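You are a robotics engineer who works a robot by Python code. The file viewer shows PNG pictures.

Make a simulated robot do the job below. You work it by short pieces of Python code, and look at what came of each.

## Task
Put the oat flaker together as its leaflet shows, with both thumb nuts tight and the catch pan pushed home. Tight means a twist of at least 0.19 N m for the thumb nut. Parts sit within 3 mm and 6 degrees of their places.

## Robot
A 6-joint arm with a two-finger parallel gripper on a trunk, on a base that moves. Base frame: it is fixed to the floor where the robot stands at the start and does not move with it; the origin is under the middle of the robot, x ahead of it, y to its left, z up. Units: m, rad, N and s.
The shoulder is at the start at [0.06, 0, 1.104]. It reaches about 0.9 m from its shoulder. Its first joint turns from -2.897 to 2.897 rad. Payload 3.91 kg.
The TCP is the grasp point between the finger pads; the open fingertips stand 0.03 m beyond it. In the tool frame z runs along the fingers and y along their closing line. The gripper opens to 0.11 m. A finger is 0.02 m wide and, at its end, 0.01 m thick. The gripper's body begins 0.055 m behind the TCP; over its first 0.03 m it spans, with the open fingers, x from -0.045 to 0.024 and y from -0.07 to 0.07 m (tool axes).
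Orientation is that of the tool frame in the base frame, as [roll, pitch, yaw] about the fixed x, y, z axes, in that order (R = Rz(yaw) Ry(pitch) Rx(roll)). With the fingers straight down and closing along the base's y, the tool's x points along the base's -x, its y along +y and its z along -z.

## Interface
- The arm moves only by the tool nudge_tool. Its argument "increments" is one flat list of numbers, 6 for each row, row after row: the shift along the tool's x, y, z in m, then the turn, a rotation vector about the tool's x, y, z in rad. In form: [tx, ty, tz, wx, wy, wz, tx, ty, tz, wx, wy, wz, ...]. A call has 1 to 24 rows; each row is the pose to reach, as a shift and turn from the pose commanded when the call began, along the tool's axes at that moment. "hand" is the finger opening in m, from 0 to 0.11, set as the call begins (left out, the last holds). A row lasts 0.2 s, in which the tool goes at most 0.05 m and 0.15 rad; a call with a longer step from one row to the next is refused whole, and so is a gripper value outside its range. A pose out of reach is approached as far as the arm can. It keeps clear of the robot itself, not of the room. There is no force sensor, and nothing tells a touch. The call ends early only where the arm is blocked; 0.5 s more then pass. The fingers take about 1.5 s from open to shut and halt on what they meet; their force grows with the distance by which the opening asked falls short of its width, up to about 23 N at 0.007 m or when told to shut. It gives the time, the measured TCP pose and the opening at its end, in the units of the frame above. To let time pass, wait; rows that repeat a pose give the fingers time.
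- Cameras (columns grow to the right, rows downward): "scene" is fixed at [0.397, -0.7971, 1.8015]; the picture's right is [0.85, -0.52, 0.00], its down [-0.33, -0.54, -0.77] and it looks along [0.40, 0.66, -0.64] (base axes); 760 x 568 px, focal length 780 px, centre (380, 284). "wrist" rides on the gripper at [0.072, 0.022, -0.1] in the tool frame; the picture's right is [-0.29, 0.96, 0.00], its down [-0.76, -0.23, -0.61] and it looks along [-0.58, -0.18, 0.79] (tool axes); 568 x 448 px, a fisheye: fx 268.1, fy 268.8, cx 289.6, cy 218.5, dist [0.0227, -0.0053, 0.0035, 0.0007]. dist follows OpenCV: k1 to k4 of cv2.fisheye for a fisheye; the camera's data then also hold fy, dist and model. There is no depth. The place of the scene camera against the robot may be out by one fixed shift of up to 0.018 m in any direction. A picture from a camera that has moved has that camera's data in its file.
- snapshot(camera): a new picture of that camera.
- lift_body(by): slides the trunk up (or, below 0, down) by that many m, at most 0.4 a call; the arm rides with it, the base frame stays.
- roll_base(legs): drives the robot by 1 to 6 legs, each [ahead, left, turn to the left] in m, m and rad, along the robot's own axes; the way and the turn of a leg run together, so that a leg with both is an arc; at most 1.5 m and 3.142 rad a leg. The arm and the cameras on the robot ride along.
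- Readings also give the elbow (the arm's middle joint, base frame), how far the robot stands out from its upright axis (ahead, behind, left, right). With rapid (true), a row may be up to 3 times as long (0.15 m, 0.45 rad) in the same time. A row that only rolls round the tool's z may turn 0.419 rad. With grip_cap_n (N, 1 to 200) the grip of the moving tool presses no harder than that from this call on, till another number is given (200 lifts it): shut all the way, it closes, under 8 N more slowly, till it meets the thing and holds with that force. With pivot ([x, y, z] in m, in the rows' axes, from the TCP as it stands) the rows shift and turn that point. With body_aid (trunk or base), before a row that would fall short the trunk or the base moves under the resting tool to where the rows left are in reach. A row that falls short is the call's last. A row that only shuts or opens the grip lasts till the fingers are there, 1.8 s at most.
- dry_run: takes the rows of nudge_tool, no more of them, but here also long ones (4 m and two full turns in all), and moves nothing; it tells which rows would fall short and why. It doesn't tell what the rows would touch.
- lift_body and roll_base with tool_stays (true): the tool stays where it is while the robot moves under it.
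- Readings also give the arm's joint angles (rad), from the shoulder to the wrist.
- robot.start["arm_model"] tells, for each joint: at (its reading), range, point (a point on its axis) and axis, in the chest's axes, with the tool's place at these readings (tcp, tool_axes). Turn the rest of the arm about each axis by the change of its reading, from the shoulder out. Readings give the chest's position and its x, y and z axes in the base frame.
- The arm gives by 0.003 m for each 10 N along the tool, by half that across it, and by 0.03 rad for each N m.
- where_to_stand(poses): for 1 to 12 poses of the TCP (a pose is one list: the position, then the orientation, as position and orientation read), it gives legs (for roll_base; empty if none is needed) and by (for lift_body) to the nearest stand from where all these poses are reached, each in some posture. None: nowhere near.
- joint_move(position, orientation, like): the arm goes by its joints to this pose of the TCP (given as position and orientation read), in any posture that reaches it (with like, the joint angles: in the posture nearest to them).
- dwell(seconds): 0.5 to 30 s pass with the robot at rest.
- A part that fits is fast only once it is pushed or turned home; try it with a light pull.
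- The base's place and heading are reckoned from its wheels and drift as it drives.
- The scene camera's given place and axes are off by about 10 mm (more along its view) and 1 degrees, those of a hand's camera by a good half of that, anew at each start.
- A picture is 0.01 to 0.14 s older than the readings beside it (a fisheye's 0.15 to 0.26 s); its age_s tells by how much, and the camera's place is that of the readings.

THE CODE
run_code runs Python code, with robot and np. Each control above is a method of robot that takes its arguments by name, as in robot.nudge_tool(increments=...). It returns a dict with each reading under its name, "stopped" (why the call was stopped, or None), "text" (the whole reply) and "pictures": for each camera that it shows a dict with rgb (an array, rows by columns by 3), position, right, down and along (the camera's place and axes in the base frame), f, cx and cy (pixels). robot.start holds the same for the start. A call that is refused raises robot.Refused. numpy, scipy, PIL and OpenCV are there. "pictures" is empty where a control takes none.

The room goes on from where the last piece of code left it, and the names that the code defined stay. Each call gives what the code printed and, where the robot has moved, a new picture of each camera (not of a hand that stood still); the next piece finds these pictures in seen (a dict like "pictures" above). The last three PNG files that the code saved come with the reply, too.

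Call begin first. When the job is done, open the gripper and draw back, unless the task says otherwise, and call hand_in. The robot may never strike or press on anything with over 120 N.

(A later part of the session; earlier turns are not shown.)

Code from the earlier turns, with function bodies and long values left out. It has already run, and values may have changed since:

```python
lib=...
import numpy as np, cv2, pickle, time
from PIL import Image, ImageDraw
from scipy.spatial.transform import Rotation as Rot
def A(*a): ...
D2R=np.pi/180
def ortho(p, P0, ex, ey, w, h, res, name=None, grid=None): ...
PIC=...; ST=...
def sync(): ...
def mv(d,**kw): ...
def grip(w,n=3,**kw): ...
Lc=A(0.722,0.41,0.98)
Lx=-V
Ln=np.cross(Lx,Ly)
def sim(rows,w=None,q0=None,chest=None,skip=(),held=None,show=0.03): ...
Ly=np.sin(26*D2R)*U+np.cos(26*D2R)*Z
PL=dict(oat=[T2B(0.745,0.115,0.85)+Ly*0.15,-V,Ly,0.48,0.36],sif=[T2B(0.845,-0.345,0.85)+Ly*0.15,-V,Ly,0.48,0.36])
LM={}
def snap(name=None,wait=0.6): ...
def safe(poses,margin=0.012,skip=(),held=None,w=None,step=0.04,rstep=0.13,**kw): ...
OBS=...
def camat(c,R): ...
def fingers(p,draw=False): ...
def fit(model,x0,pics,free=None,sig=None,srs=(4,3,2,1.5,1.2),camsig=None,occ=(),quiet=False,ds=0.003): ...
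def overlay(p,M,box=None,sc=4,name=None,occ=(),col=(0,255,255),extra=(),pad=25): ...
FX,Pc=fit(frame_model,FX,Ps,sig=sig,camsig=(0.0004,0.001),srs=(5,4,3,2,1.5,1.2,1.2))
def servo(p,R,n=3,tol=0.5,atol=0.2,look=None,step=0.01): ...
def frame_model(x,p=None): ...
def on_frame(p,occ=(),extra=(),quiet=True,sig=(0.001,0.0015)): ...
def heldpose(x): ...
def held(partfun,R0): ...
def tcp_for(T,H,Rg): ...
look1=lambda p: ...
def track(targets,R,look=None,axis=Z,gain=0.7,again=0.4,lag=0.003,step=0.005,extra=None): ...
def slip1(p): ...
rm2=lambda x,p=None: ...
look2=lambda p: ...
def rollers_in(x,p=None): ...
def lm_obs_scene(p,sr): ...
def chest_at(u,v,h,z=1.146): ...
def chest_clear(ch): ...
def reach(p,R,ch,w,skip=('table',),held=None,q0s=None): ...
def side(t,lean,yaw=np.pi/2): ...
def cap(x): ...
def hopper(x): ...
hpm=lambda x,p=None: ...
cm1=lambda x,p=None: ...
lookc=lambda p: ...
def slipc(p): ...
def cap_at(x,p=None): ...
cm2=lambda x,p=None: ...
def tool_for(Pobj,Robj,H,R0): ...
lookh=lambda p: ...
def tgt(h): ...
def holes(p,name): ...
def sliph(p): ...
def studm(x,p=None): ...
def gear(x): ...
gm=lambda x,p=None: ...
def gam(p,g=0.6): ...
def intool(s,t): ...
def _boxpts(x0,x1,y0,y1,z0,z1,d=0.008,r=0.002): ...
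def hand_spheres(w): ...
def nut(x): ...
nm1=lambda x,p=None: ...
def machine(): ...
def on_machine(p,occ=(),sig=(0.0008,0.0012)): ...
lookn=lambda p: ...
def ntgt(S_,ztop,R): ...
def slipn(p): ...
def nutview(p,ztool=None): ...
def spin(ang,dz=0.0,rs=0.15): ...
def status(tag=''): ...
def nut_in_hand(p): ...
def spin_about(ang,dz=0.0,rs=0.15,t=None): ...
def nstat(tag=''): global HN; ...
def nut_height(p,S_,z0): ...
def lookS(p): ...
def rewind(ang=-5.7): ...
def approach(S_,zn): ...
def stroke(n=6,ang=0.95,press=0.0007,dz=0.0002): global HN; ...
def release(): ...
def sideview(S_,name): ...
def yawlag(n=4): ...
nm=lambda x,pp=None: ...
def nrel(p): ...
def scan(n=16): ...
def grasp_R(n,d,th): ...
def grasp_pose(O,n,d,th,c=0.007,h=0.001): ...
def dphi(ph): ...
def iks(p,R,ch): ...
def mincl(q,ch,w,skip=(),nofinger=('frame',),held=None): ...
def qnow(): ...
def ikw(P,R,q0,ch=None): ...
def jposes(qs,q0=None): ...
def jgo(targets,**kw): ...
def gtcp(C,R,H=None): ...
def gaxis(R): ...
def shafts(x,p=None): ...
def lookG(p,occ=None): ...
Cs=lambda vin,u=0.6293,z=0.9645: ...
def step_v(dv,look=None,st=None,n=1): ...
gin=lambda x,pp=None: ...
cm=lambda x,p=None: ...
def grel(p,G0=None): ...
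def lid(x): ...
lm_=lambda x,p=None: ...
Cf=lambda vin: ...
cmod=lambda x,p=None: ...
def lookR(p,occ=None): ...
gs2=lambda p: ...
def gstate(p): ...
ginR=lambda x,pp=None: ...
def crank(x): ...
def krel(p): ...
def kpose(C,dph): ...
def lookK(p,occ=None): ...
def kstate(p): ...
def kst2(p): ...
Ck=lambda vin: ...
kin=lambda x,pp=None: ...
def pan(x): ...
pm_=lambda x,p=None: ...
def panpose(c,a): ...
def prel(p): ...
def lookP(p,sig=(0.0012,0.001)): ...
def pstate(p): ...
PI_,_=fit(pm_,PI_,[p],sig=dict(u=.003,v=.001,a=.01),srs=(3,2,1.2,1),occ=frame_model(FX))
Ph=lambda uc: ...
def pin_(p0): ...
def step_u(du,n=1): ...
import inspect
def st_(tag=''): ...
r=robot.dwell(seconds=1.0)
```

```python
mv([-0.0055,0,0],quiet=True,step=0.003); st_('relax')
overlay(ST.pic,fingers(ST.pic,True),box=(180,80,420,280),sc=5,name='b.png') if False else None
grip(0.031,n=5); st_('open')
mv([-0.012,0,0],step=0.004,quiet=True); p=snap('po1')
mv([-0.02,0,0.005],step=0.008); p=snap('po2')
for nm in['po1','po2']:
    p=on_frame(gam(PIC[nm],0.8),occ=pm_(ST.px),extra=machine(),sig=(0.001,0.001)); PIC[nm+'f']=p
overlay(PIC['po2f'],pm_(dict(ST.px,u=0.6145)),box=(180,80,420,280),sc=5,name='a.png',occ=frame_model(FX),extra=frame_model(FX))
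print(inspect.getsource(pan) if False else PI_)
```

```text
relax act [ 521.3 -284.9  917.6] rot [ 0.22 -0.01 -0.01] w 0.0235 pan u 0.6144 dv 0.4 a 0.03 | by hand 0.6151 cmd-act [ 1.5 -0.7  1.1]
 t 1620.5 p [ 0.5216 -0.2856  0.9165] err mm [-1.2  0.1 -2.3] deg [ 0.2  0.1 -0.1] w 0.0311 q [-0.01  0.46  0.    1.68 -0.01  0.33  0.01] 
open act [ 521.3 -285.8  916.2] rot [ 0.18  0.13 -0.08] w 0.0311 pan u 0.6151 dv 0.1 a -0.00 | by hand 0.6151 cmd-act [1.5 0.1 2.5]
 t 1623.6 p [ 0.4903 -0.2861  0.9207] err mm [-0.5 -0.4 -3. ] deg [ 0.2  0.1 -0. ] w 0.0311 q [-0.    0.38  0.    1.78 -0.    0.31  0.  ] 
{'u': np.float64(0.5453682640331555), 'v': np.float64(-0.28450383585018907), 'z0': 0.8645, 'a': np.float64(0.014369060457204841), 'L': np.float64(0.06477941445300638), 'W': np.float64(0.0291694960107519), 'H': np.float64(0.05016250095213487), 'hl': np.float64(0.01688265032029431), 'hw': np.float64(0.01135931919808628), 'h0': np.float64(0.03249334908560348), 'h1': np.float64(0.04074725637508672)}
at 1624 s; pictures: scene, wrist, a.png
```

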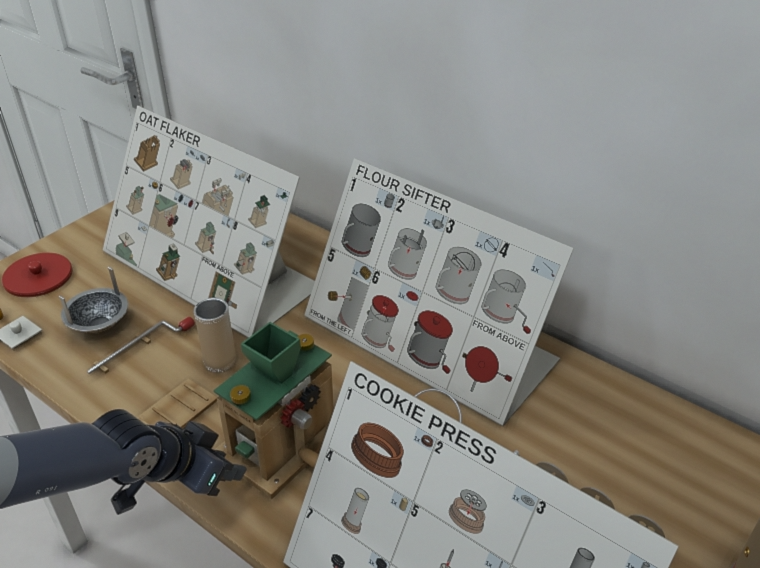

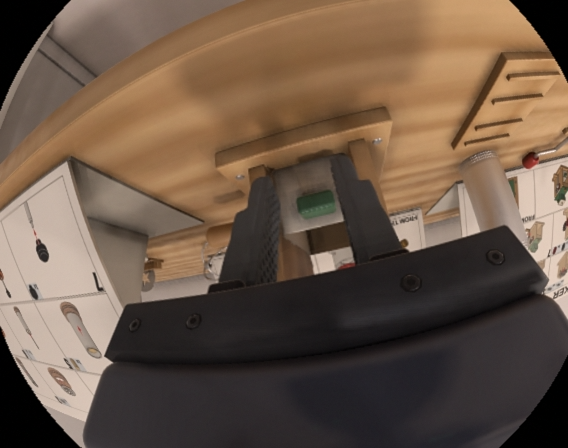

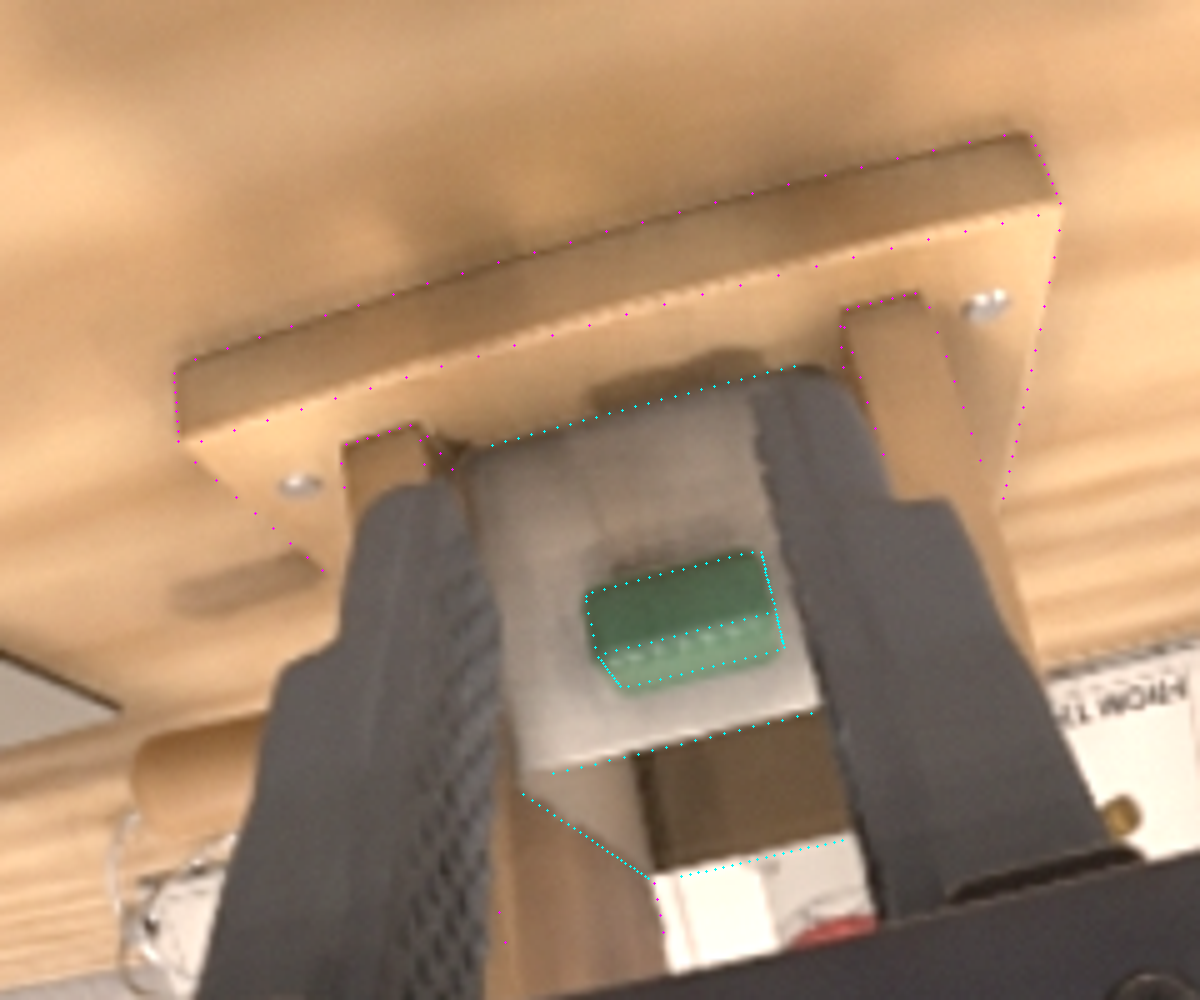

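```python
mv([-0.02,0,0.01],quiet=True); grip(0.11,n=6)
P0=ST.p.copy(); 
tg=[(P0+A(0,0,0.0),ST.R),(P0+A(0.0,0.05,0.03),ST.R),(P0+A(0.0,-0.03,0.05),ST.R),(P0+A(0.01,0,0.10),ST.R)]
print(safe(tg,margin=0.008))
```

```text
t 1627.2 p [ 0.4704 -0.2865  0.931 ] err mm [-0.4 -0.9 -2.7] deg [ 0.1  0.1 -0.1] w 0.1098 q [-0.    0.32  0.    1.83 -0.01  0.33  0.01] 
ik err 0.0000 max dq 0.16 q [-0.01  0.2   0.    1.63 -0.01  0.65  0.01] {}
 t 1629.3 p [ 0.4798 -0.2867  1.0319] err mm [-0.9 -1.1 -1.8] deg [ 0.1  0.2 -0.1] w 0.1098 q [-0.    0.2   0.    1.63 -0.    0.65  0.01] 
{'stopped': None, 'text': "t: 1629.3\nposition: [0.5441, -0.1021, 1.033]\norientation: [-3.138, 0.66, -2.787]\ngripper_width: 0.1098\njoint angles: [-0.005, 0.201, 0.0, 1.634, -0.005, 0.648, 0.007]\nelbow: [0.1312, -0.2556, 1.3103]\njoints allow a turn about the tool's z of: [2.967, -2.967]\ntrunk travel left (down, up): [-0.387, 0.203]\nrobot x, y, heading: [0.0304, -0.2936, 0.349]\nstands out: [0.573, 0.296, 0.296, 0.296]\nchest position: [0.0317, -0.2907, 0.9468]\nchest axes: [[0.9389, 0.3442, -0.0004], [-0.3442, 0.9389, -0.0005], [0.0002, 0.0006, 1.0]]", 't': 1629.3, 'position': [0.5441, -0.1021, 1.033], 'orientation': [-3.138, 0.66, -2.787], 'gripper_width': 0.1098, 'joint angles': [-0.005, 0.201, 0.0, 1.634, -0.005, 0.648, 0.007], 'elbow': [0.1312, -0.2556, 1.3103], "joints allow a turn about the tool's z of": [2.967, -2.967], 'trunk travel left (down, up)': [-0.387, 0.203], 'robot x, y, heading': [0.0304, -0.2936, 0.349], 'stands out': [0.573, 0.296, 0.296, 0.296], 'chest position': [0.0317, -0.2907, 0.9468], 'chest axes': [[0.9389, 0.3442, -0.0004], [-0.3442, 0.9389, -0.0005], [0.0002, 0.0006, 1.0]], 'pictures': {}}
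at 1629 s; pictures: scene, wrist
```

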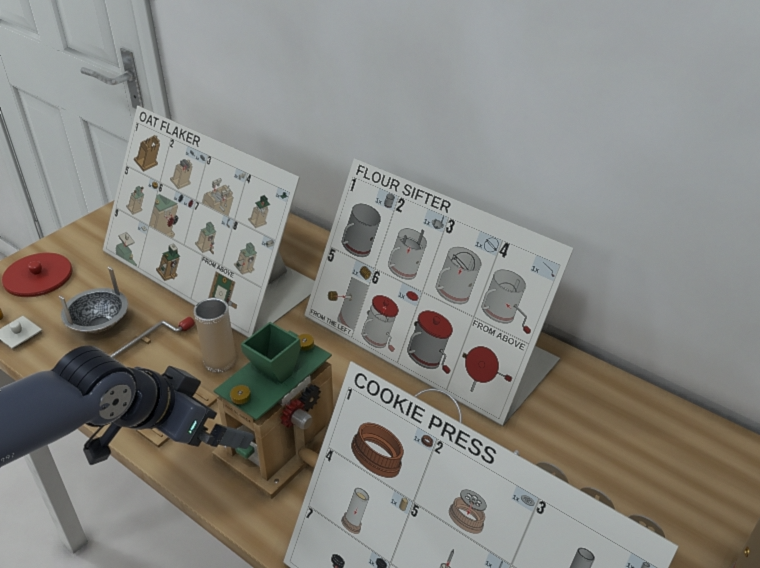

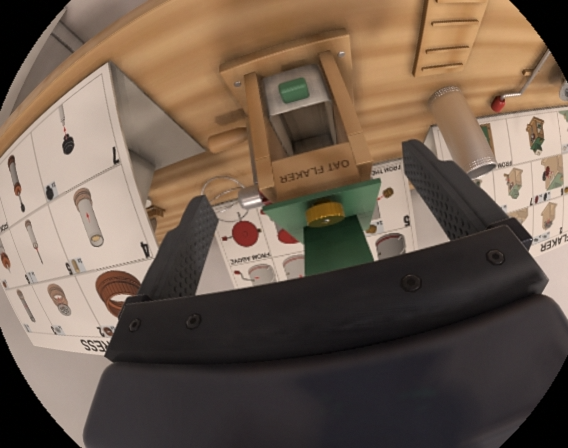

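```python
snap('pv1')
_=safe([(P0+A(0.0,0.05,0.04),ST.R)],margin=0.008); snap('pv2')
_=safe([(P0+A(0.0,-0.03,0.03),ST.R)],margin=0.008); snap('pv3')
_=safe([(P0+A(0.0,0,0.0),ST.R)],margin=0.008); snap('pv4')
g=dict(PI_,u=0.6145,a=0.0)
pp=[on_frame(gam(PIC[n],0.8),occ=pm_(g),extra=machine(),sig=(0.001,0.001)) for n in['pv1','pv2','pv3','pv4']]
x,_=fit(pm_,g,pp,sig=dict(u=.003,v=.001,a=.005),srs=(2,1.5,1.2,1),occ=frame_model(FX))
x2,_=fit(pm_,x,pp,sig=dict(u=.003,v=.001,a=.005,hl=.003,H=.002,h0=.002,h1=.002,hw=.001,z0=0.001),srs=(2,1.5,1.2,1),occ=frame_model(FX))
overlay(pp[0],pm_(x2),box=(210,20,380,190),sc=6,name='a.png',occ=frame_model(FX),extra=frame_model(FX))
overlay(pp[1],pm_(x2),sc=6,name='b.png',occ=frame_model(FX),extra=frame_model(FX),pad=45)
overlay(pp[3],pm_(x2),sc=6,name='c.png',occ=frame_model(FX),extra=frame_model(FX),pad=45)
```

```text
ik err 0.0000 max dq 0.16 q [-0.15  0.26  0.    1.76 -0.2   0.48  0.29] {}
 t 1630.7 p [ 0.4691 -0.2369  0.9717] err mm [-1.7 -1.2 -2. ] deg [ 0.   0.1 -0.1] w 0.1098 q [-0.15  0.26  0.    1.77 -0.2   0.47  0.3 ] 
ik err 0.0000 max dq 0.16 q [ 0.08  0.27  0.    1.78  0.11  0.43 -0.17] {}
 t 1632.3 p [ 0.4663 -0.3146  0.9605] err mm [-4.5  1.  -3.2] deg [0.1 0.2 0.1] w 0.1098 q [ 0.08  0.26  0.    1.8   0.12  0.43 -0.17] 
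ik err 0.0000 max dq 0.10 q [-0.01  0.32  0.    1.83 -0.02  0.34  0.02] {}
 t 1633.6 p [ 0.4686 -0.2831  0.9311] err mm [-2.1  2.6 -2.6] deg [ 0.   0.1 -0.1] w 0.1098 q [-0.02  0.32  0.    1.84 -0.03  0.33  0.04] 
fit n 467 med px 0.49 u=0.6134(0.0001) v=-0.2847(0.0001) a=0.0000(0.0017)
fit n 432 med px 0.38 u=0.6149(0.0003) v=-0.2849(0.0001) a=-0.0008(0.0015) hl=0.0191(0.0003) H=0.0493(0.0008) h0=0.0326(0.0008) h1=0.0411(0.0008) hw=0.0117(0.0001) z0=0.8644(0.0008)
at 1634 s; pictures: scene, wrist, a.png, b.png, c.png
```

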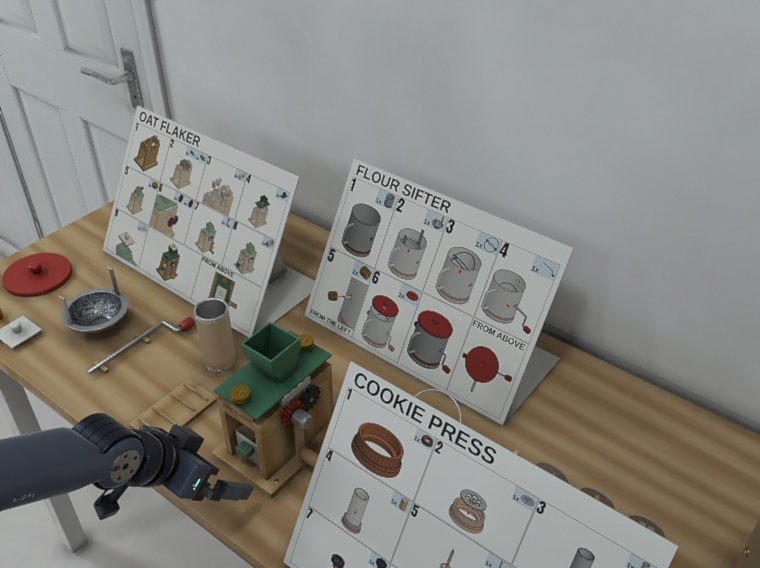

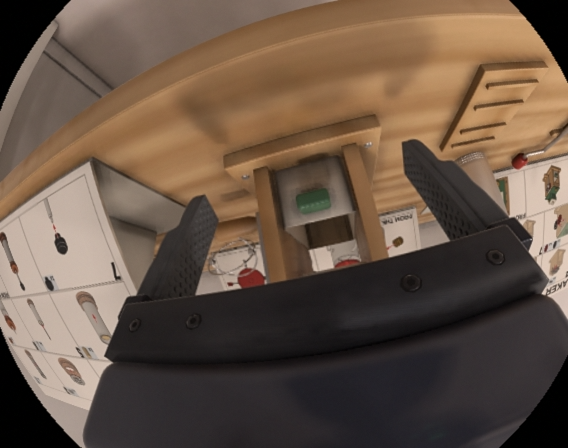

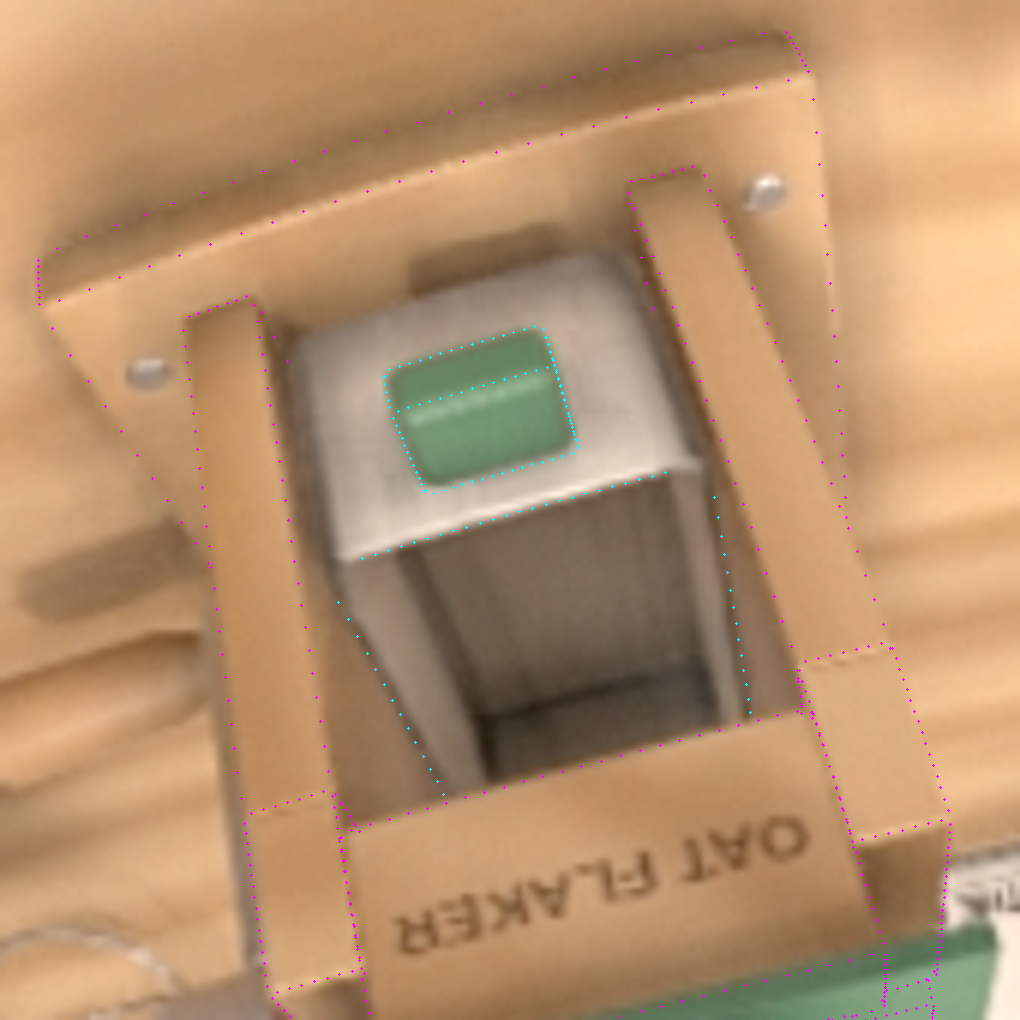

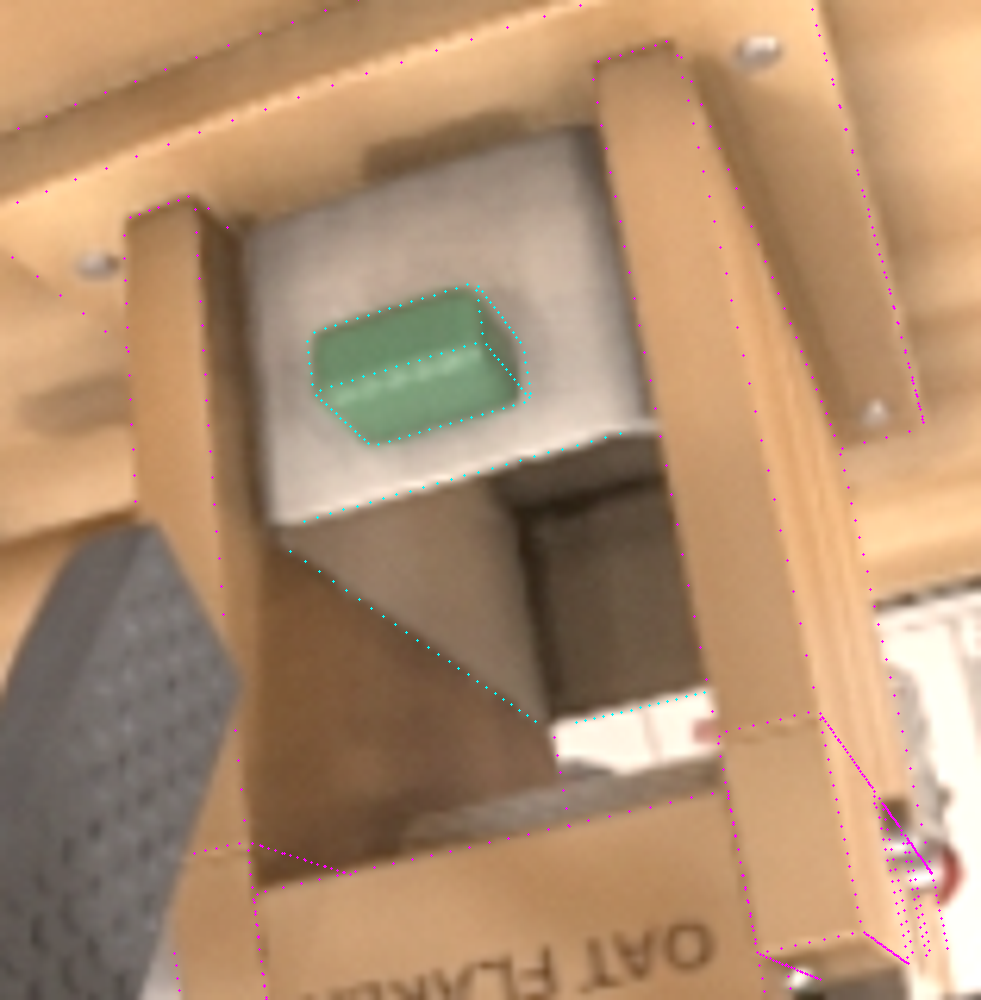

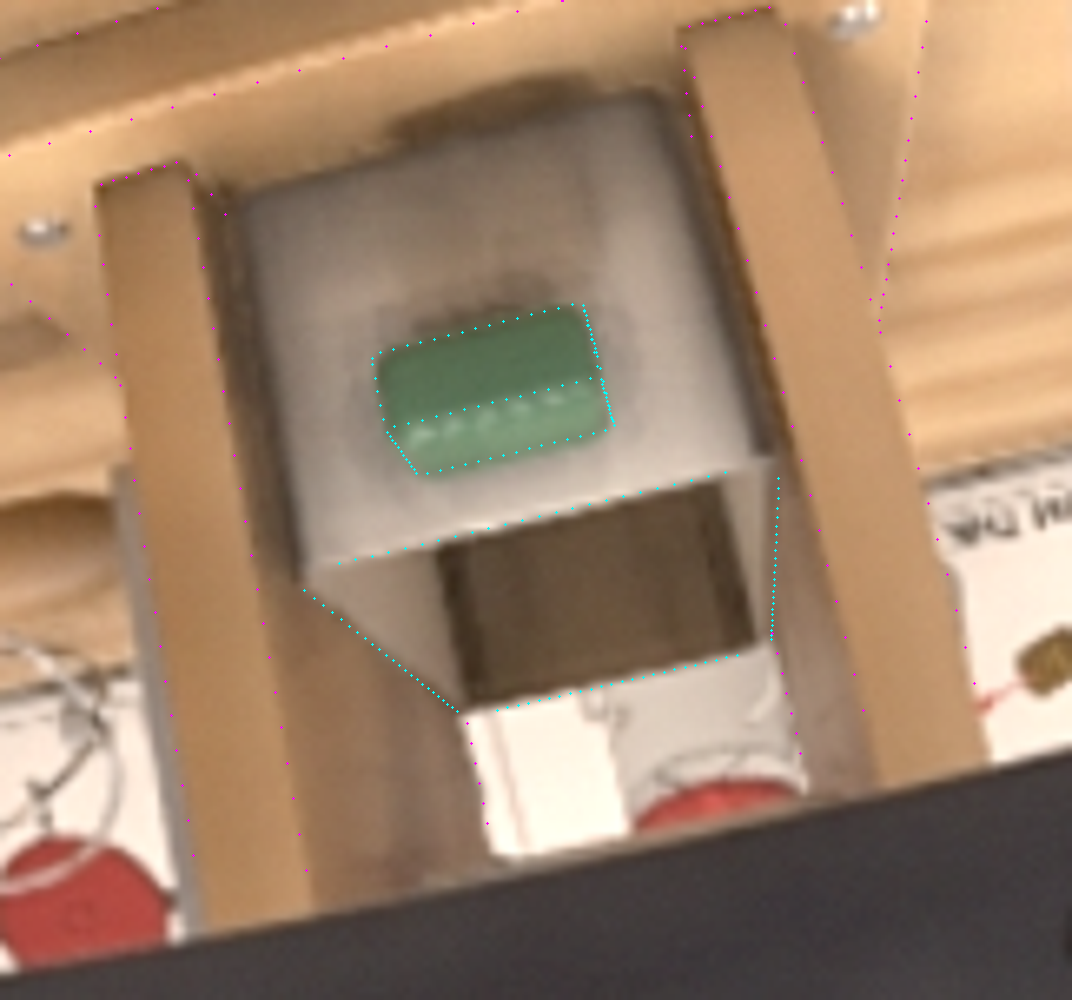

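```python
ims=[Image.fromarray(PIC[n]['rgb']) for n in['La','Lb','Lc','Ld','Le','L0','le0','le1','le2']]
im=Image.new('RGB',(568*3,448*3))
for i,a_ in enumerate(ims): im.paste(a_,((i%3)*568,(i//3)*448))
im.save('a.png')
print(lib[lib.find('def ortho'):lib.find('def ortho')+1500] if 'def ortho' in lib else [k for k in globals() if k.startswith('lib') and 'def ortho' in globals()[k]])
print(Lc,Lx,Ly,Ln); print(PL if not isinstance(PL,dict) else {k:v for k,v in PL.items()})
```

```text
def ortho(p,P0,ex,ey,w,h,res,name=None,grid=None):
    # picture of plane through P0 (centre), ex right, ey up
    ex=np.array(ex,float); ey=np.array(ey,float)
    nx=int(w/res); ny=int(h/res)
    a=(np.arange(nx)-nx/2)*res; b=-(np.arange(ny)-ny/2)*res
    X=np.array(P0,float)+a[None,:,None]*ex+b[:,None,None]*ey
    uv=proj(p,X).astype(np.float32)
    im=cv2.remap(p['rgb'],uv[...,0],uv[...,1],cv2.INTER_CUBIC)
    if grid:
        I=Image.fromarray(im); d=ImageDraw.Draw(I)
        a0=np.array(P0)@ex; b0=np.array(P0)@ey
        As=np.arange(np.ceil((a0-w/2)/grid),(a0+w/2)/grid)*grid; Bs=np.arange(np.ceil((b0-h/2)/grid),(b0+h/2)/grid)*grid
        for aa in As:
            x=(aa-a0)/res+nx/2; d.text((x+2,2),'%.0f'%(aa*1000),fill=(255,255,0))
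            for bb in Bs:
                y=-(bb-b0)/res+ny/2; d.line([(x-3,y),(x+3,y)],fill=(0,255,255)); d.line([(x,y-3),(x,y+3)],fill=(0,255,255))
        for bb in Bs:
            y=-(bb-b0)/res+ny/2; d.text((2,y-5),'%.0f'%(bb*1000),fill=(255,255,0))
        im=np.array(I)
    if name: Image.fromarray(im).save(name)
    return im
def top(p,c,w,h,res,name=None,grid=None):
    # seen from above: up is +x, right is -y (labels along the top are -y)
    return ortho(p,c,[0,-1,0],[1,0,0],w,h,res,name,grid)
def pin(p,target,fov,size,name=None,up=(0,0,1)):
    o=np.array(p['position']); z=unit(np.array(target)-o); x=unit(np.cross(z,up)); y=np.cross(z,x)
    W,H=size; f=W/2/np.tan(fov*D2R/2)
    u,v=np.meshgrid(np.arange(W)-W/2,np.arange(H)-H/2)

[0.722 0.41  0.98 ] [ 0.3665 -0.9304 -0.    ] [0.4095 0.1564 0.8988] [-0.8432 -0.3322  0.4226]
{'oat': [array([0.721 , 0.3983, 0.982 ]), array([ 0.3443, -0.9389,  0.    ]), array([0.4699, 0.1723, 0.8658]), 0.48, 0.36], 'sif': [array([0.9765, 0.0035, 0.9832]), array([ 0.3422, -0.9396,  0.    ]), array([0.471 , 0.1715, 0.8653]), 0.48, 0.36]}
at 1634 s; pictures: a.png
```

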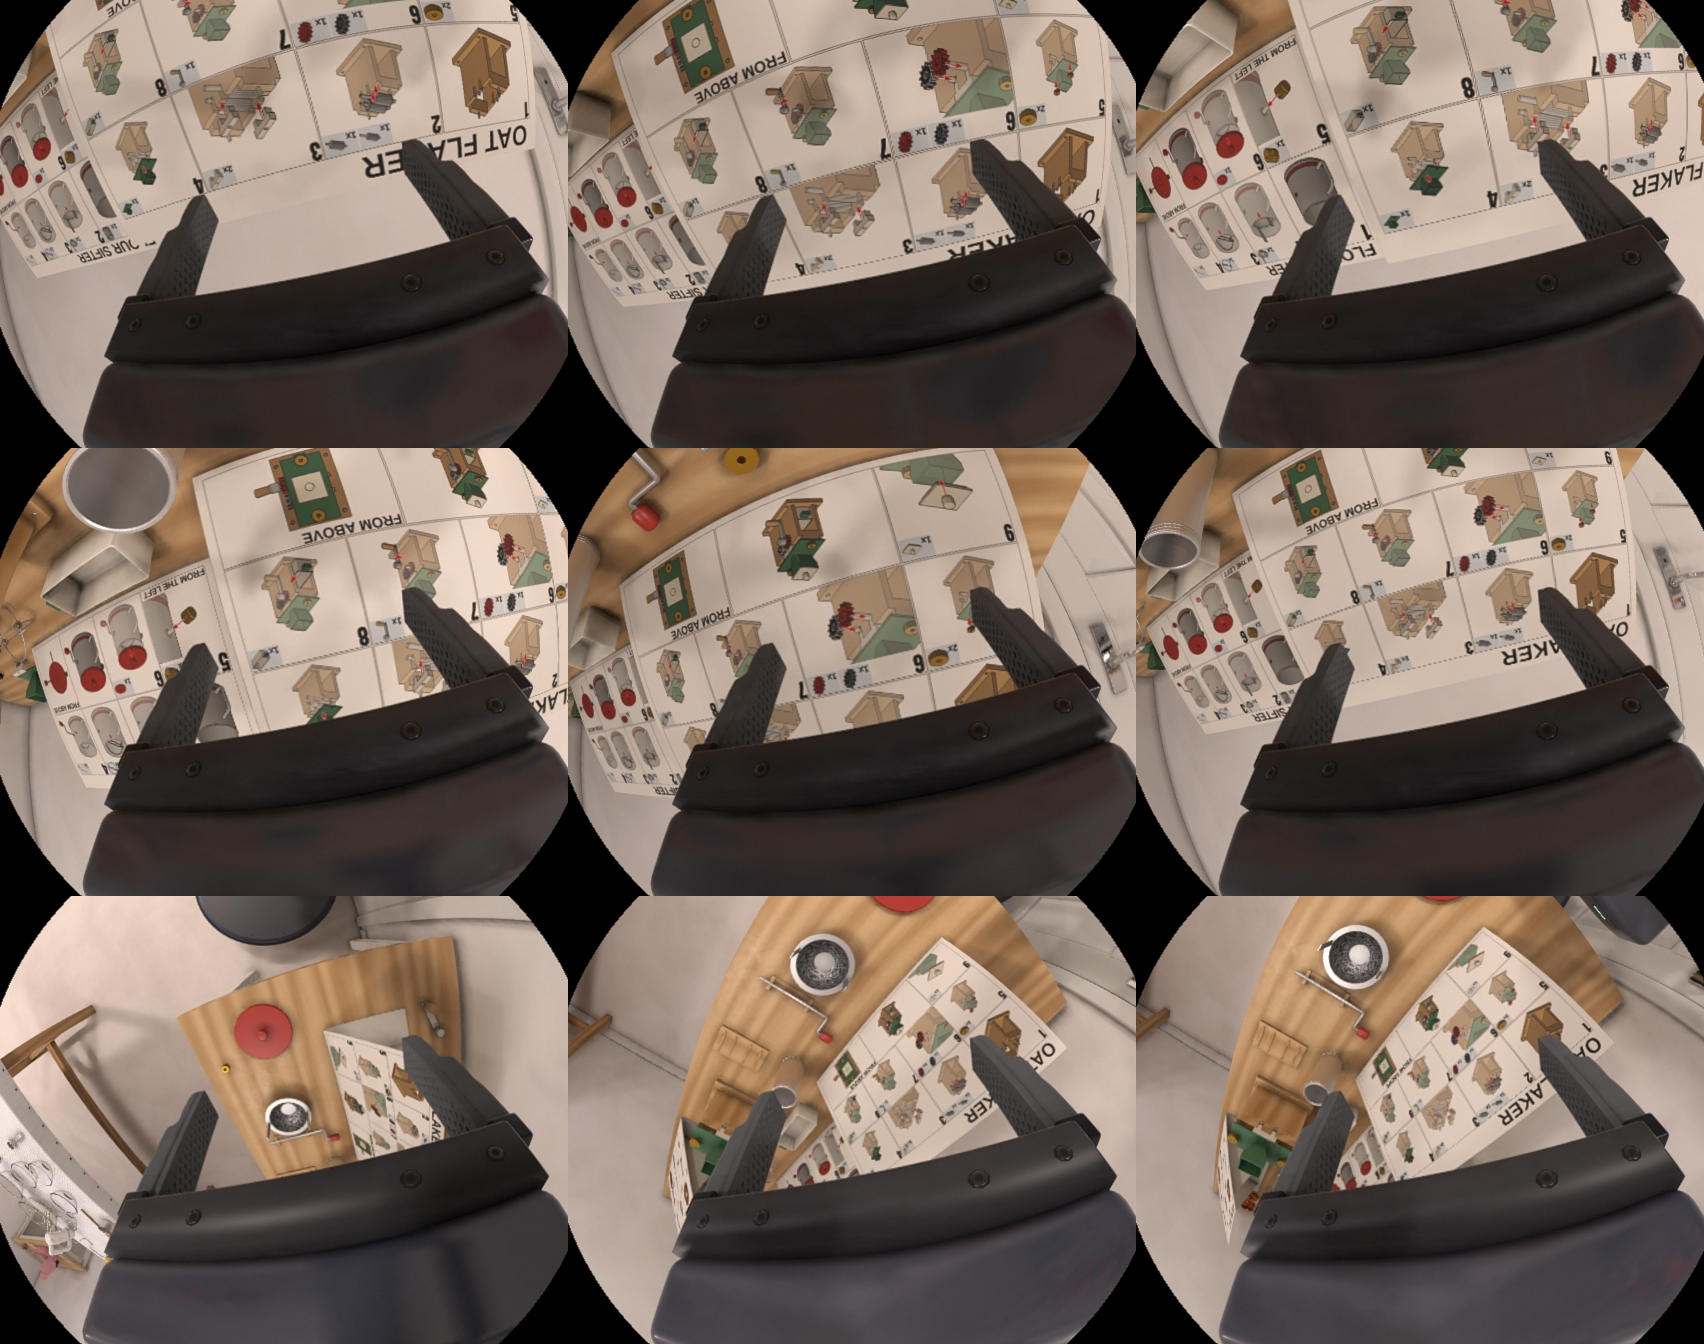

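```python
print(LM['oat']['pl'])
pl=PL['oat']; tiles=[]
for n in['Ld','Lb','Le','L0']:
    p=PIC[n]; c=pl[0]+pl[1]*0.155-pl[2]*0.122
    im=ortho(p,c,pl[1],pl[2],0.12,0.12,0.0002); tiles.append(im)
Image.fromarray(np.vstack([np.hstack(tiles[:2]),np.hstack(tiles[2:])])).save('a.png')
```

```text
[array([0.814 , 0.1263, 0.982 ]), array([ 0.0007, -1.    ,  0.    ]), array([0.5005, 0.0003, 0.8658]), 0.48, 0.36]
at 1634 s; pictures: a.png
```

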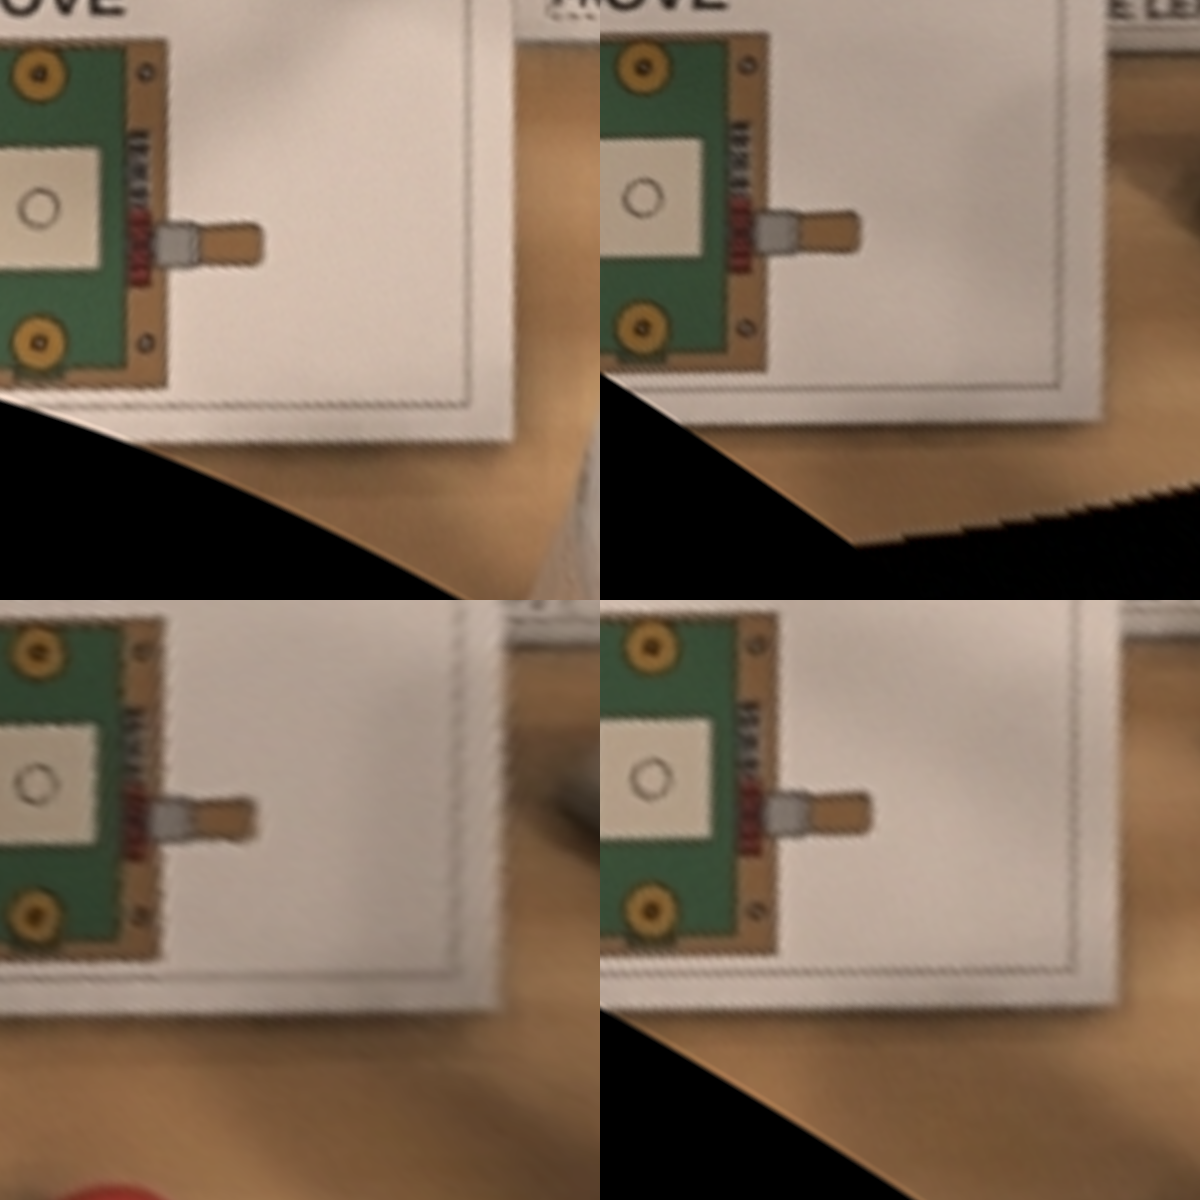

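```python
res=0.0001; T_=[]
for n in['Ld','Lb','L0','Le']:
    p=PIC[n]; c=pl[0]+pl[1]*0.105-pl[2]*0.104
    T_.append(ortho(p,c,pl[1],pl[2],0.09,0.09,res).astype(np.float32))
ref_=T_[0]; out_=[ref_]
gry=lambda im: cv2.GaussianBlur(cv2.cvtColor(im,cv2.COLOR_RGB2GRAY),(0,0),3)
msk=np.zeros(ref_.shape[:2],np.uint8); msk[70:800,120:800]=255; msk[cv2.dilate((ref_.sum(2)<10).astype(np.uint8),np.ones((31,31)))>0]=0
for t_ in T_[1:]:
    tp_=gry(ref_)[200:700,200:700]; c_=cv2.matchTemplate(gry(t_),tp_,cv2.TM_CCOEFF_NORMED); j,i=np.unravel_index(c_.argmax(),c_.shape)
    Wm=np.array([[1,0,i-200],[0,1,j-200],[0,0,1]],np.float32)
    m2=(cv2.erode((t_.sum(2)>10).astype(np.uint8),np.ones((31,31)))*255).astype(np.uint8)
    cc_,Wm=cv2.findTransformECC(gry(ref_)[:790],gry(t_),Wm,cv2.MOTION_HOMOGRAPHY,(3,100,1e-6),m2,1); print(cc_)
    o_=cv2.warpPerspective(t_,Wm,(900,900),flags=cv2.INTER_LINEAR|cv2.WARP_INVERSE_MAP); out_.append(o_*ref_[200:700,200:700].mean((0,1))/o_[200:700,200:700].mean((0,1)))
av=(out_[0]*2+out_[1]+out_[2])/4
I=Image.fromarray(np.clip(255*(av/255)**0.7*1.1,0,255).astype(np.uint8)); I.save('a.png')
I.crop((250,620,650,860)).resize((1200,720),Image.BICUBIC).save('b.png')
```

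```text
0.9922094994862151
0.9756146555316373
0.9353433097194093
Traceback (most recent call last):
  File "code232", line 14, in <module>
    av=(out_[0]*2+out_[1]+out_[2])/4
        ~~~~~~~~~^~~~~~~~
ValueError: operands could not be broadcast together with shapes (899,899,3) (900,900,3)
at 1634 s; pictures: none, as the robot has not moved
```

```python
o3=[o[:899,:899] for o in out_]
av=(o3[0]*2+o3[1]+o3[2])/4
I=Image.fromarray(np.clip(255*(np.clip(av,0,255)/255)**0.7*1.1,0,255).astype(np.uint8)); I.save('a.png')
I.crop((150,580,550,820)).resize((1200,720),Image.BICUBIC).save('b.png')
```

```text
at 1634 s; pictures: a.png, b.png
```

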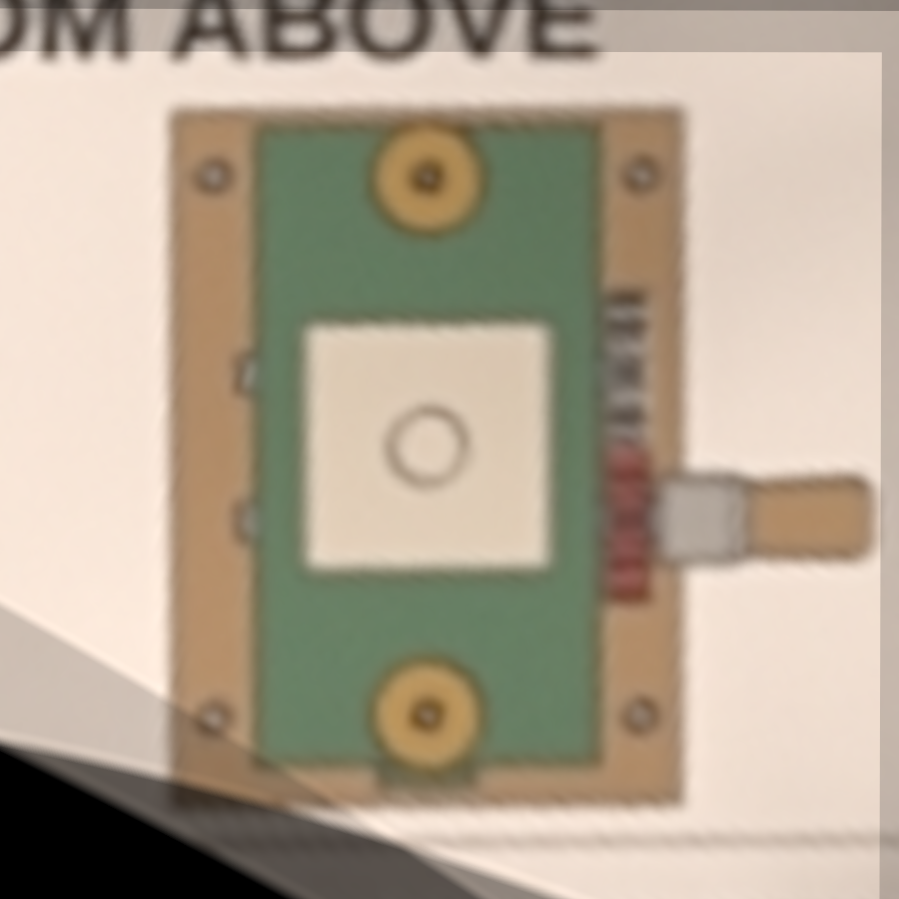

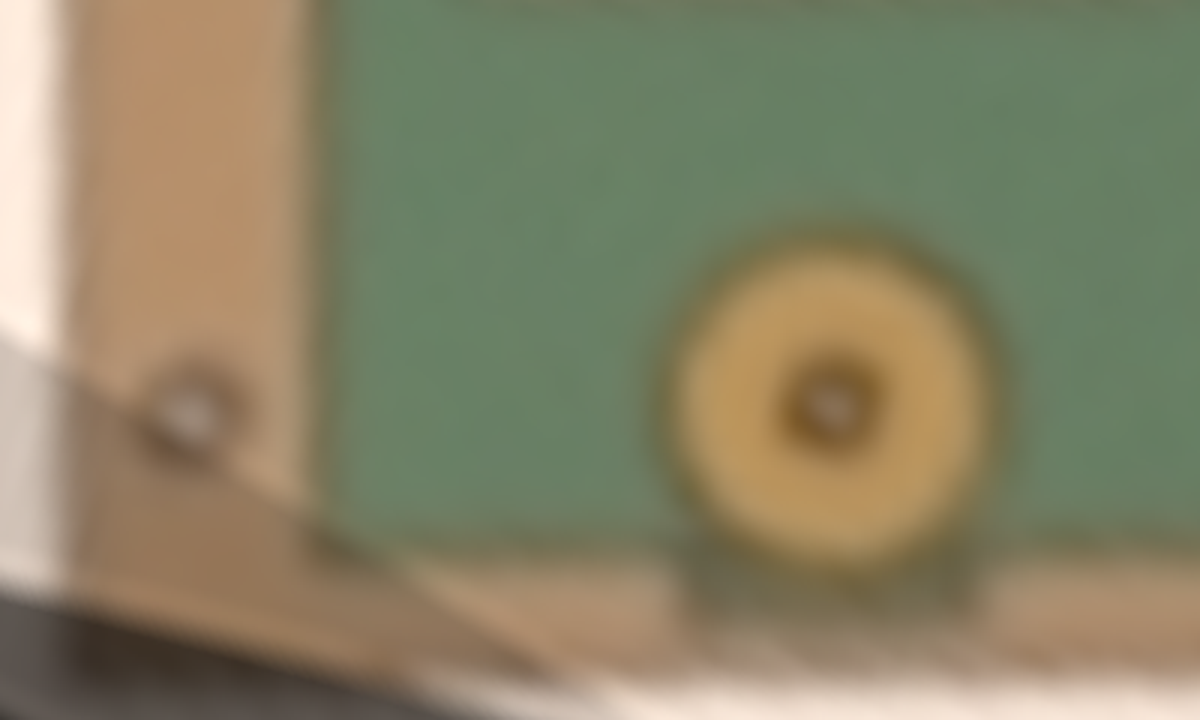

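```python
mv([-0.015,0,0.02],quiet=True)
r=robot.lift_body(by=0.19); ST.last=r; sync(); print(ST.p, r['stopped'], r['trunk travel left (down, up)'])
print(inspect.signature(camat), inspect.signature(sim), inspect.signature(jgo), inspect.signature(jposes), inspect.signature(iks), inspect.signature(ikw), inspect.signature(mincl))
for k in globals().copy():
    if k.startswith('lib') and isinstance(globals()[k],str):
        for nm in ['def camat','def sim','def jgo','def hand_spheres','def track','def held(','def heldpose','def on_frame']:
            if nm in globals()[k]:
                s_=globals()[k]; i=s_.find(nm); j=s_.find('\ndef ',i+5); print(k,s_[i:j if j>0 else None])
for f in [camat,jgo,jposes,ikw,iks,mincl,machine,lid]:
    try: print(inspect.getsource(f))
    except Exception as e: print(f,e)
print({k:None for k in OBS})
```

```text
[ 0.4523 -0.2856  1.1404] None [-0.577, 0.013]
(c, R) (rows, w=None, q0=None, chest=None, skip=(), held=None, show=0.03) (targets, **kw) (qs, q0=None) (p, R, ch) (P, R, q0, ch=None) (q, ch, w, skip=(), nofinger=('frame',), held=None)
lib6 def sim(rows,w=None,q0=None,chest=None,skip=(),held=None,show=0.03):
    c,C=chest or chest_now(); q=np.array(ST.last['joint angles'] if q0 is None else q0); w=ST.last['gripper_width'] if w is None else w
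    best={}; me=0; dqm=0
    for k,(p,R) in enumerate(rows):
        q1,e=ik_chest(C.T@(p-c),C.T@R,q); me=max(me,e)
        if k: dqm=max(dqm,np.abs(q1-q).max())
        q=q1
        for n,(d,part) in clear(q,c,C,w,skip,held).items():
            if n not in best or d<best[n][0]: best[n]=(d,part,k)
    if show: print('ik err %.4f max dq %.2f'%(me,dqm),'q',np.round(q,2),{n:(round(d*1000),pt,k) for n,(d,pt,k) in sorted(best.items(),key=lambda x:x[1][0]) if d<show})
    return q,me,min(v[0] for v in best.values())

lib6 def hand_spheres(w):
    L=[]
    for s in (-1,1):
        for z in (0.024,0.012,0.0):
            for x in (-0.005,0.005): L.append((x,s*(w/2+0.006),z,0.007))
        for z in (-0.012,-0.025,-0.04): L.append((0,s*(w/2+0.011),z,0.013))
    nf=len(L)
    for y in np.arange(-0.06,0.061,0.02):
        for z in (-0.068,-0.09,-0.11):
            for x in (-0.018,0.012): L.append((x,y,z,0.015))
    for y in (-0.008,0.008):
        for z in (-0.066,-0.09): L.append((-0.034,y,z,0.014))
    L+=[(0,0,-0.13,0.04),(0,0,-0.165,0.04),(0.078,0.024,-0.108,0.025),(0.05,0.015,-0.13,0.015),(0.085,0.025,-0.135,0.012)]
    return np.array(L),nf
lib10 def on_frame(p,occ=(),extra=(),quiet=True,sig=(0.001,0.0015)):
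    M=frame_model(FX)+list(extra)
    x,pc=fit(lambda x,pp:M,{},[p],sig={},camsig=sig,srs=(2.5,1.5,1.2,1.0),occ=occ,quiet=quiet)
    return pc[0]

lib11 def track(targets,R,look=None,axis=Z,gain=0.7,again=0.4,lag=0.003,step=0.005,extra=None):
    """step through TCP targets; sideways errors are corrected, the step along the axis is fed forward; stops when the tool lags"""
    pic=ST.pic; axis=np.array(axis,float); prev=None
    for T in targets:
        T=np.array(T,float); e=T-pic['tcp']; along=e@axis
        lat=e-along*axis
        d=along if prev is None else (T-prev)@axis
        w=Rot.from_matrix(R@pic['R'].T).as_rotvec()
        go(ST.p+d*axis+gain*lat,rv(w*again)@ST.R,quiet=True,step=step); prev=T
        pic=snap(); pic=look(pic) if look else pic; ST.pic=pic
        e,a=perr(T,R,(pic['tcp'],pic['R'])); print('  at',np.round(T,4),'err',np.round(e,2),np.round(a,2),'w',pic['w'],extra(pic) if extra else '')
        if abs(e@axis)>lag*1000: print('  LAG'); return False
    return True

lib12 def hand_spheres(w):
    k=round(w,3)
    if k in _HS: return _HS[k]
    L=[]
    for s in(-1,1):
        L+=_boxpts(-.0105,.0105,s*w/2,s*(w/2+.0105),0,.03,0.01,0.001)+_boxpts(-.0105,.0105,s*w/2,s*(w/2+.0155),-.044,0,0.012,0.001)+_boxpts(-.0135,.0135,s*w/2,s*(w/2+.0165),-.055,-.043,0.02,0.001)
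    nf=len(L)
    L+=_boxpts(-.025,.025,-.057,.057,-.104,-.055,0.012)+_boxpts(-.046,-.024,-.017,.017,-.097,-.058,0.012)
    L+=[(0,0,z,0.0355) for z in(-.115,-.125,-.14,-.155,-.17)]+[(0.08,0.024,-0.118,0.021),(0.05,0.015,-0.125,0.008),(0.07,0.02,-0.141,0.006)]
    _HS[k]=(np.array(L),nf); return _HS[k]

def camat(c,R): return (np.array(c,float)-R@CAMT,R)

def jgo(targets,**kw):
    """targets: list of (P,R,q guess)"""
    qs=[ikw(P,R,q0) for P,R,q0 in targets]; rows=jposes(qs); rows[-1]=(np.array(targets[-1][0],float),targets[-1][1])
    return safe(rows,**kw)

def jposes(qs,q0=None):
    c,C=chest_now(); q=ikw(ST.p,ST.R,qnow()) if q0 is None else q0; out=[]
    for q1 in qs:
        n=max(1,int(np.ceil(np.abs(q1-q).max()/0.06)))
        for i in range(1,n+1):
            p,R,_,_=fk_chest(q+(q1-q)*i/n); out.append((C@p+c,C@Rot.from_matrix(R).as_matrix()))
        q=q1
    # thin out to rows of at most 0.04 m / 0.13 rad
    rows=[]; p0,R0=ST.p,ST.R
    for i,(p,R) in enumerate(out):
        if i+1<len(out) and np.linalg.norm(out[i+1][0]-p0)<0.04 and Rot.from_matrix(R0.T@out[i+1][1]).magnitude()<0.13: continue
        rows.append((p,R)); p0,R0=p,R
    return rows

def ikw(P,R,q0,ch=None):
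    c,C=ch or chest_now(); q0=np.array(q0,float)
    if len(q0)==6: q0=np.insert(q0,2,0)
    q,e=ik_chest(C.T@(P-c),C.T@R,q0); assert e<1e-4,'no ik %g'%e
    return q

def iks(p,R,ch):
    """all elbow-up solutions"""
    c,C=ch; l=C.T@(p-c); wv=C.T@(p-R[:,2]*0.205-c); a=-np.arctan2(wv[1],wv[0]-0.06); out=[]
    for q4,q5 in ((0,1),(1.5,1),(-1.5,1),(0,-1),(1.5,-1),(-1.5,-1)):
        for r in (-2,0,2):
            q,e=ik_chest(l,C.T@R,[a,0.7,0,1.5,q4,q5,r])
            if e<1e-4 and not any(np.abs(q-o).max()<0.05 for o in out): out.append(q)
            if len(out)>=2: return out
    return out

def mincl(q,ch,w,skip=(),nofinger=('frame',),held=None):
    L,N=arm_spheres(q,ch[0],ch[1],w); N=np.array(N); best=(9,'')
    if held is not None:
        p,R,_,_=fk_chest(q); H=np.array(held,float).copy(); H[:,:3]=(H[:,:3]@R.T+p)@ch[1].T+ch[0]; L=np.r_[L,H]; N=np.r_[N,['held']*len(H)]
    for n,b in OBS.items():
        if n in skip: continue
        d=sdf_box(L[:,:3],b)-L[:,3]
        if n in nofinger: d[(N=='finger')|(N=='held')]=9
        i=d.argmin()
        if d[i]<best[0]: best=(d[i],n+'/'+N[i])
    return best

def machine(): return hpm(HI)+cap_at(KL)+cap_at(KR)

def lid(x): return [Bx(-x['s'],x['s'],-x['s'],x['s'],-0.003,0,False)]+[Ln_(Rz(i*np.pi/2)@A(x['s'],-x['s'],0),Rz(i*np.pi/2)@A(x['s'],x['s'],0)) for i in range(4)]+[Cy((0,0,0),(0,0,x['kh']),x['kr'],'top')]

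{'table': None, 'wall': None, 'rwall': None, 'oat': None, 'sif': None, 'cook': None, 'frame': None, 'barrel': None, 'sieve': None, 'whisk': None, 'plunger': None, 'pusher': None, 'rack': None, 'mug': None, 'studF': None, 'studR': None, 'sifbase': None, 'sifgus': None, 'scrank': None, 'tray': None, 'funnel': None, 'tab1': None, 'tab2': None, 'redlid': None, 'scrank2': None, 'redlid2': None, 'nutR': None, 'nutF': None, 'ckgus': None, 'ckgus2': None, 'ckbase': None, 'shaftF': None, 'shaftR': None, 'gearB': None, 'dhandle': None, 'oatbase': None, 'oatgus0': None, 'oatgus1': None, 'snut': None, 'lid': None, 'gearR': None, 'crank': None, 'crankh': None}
at 1638 s; pictures: scene, wrist
```

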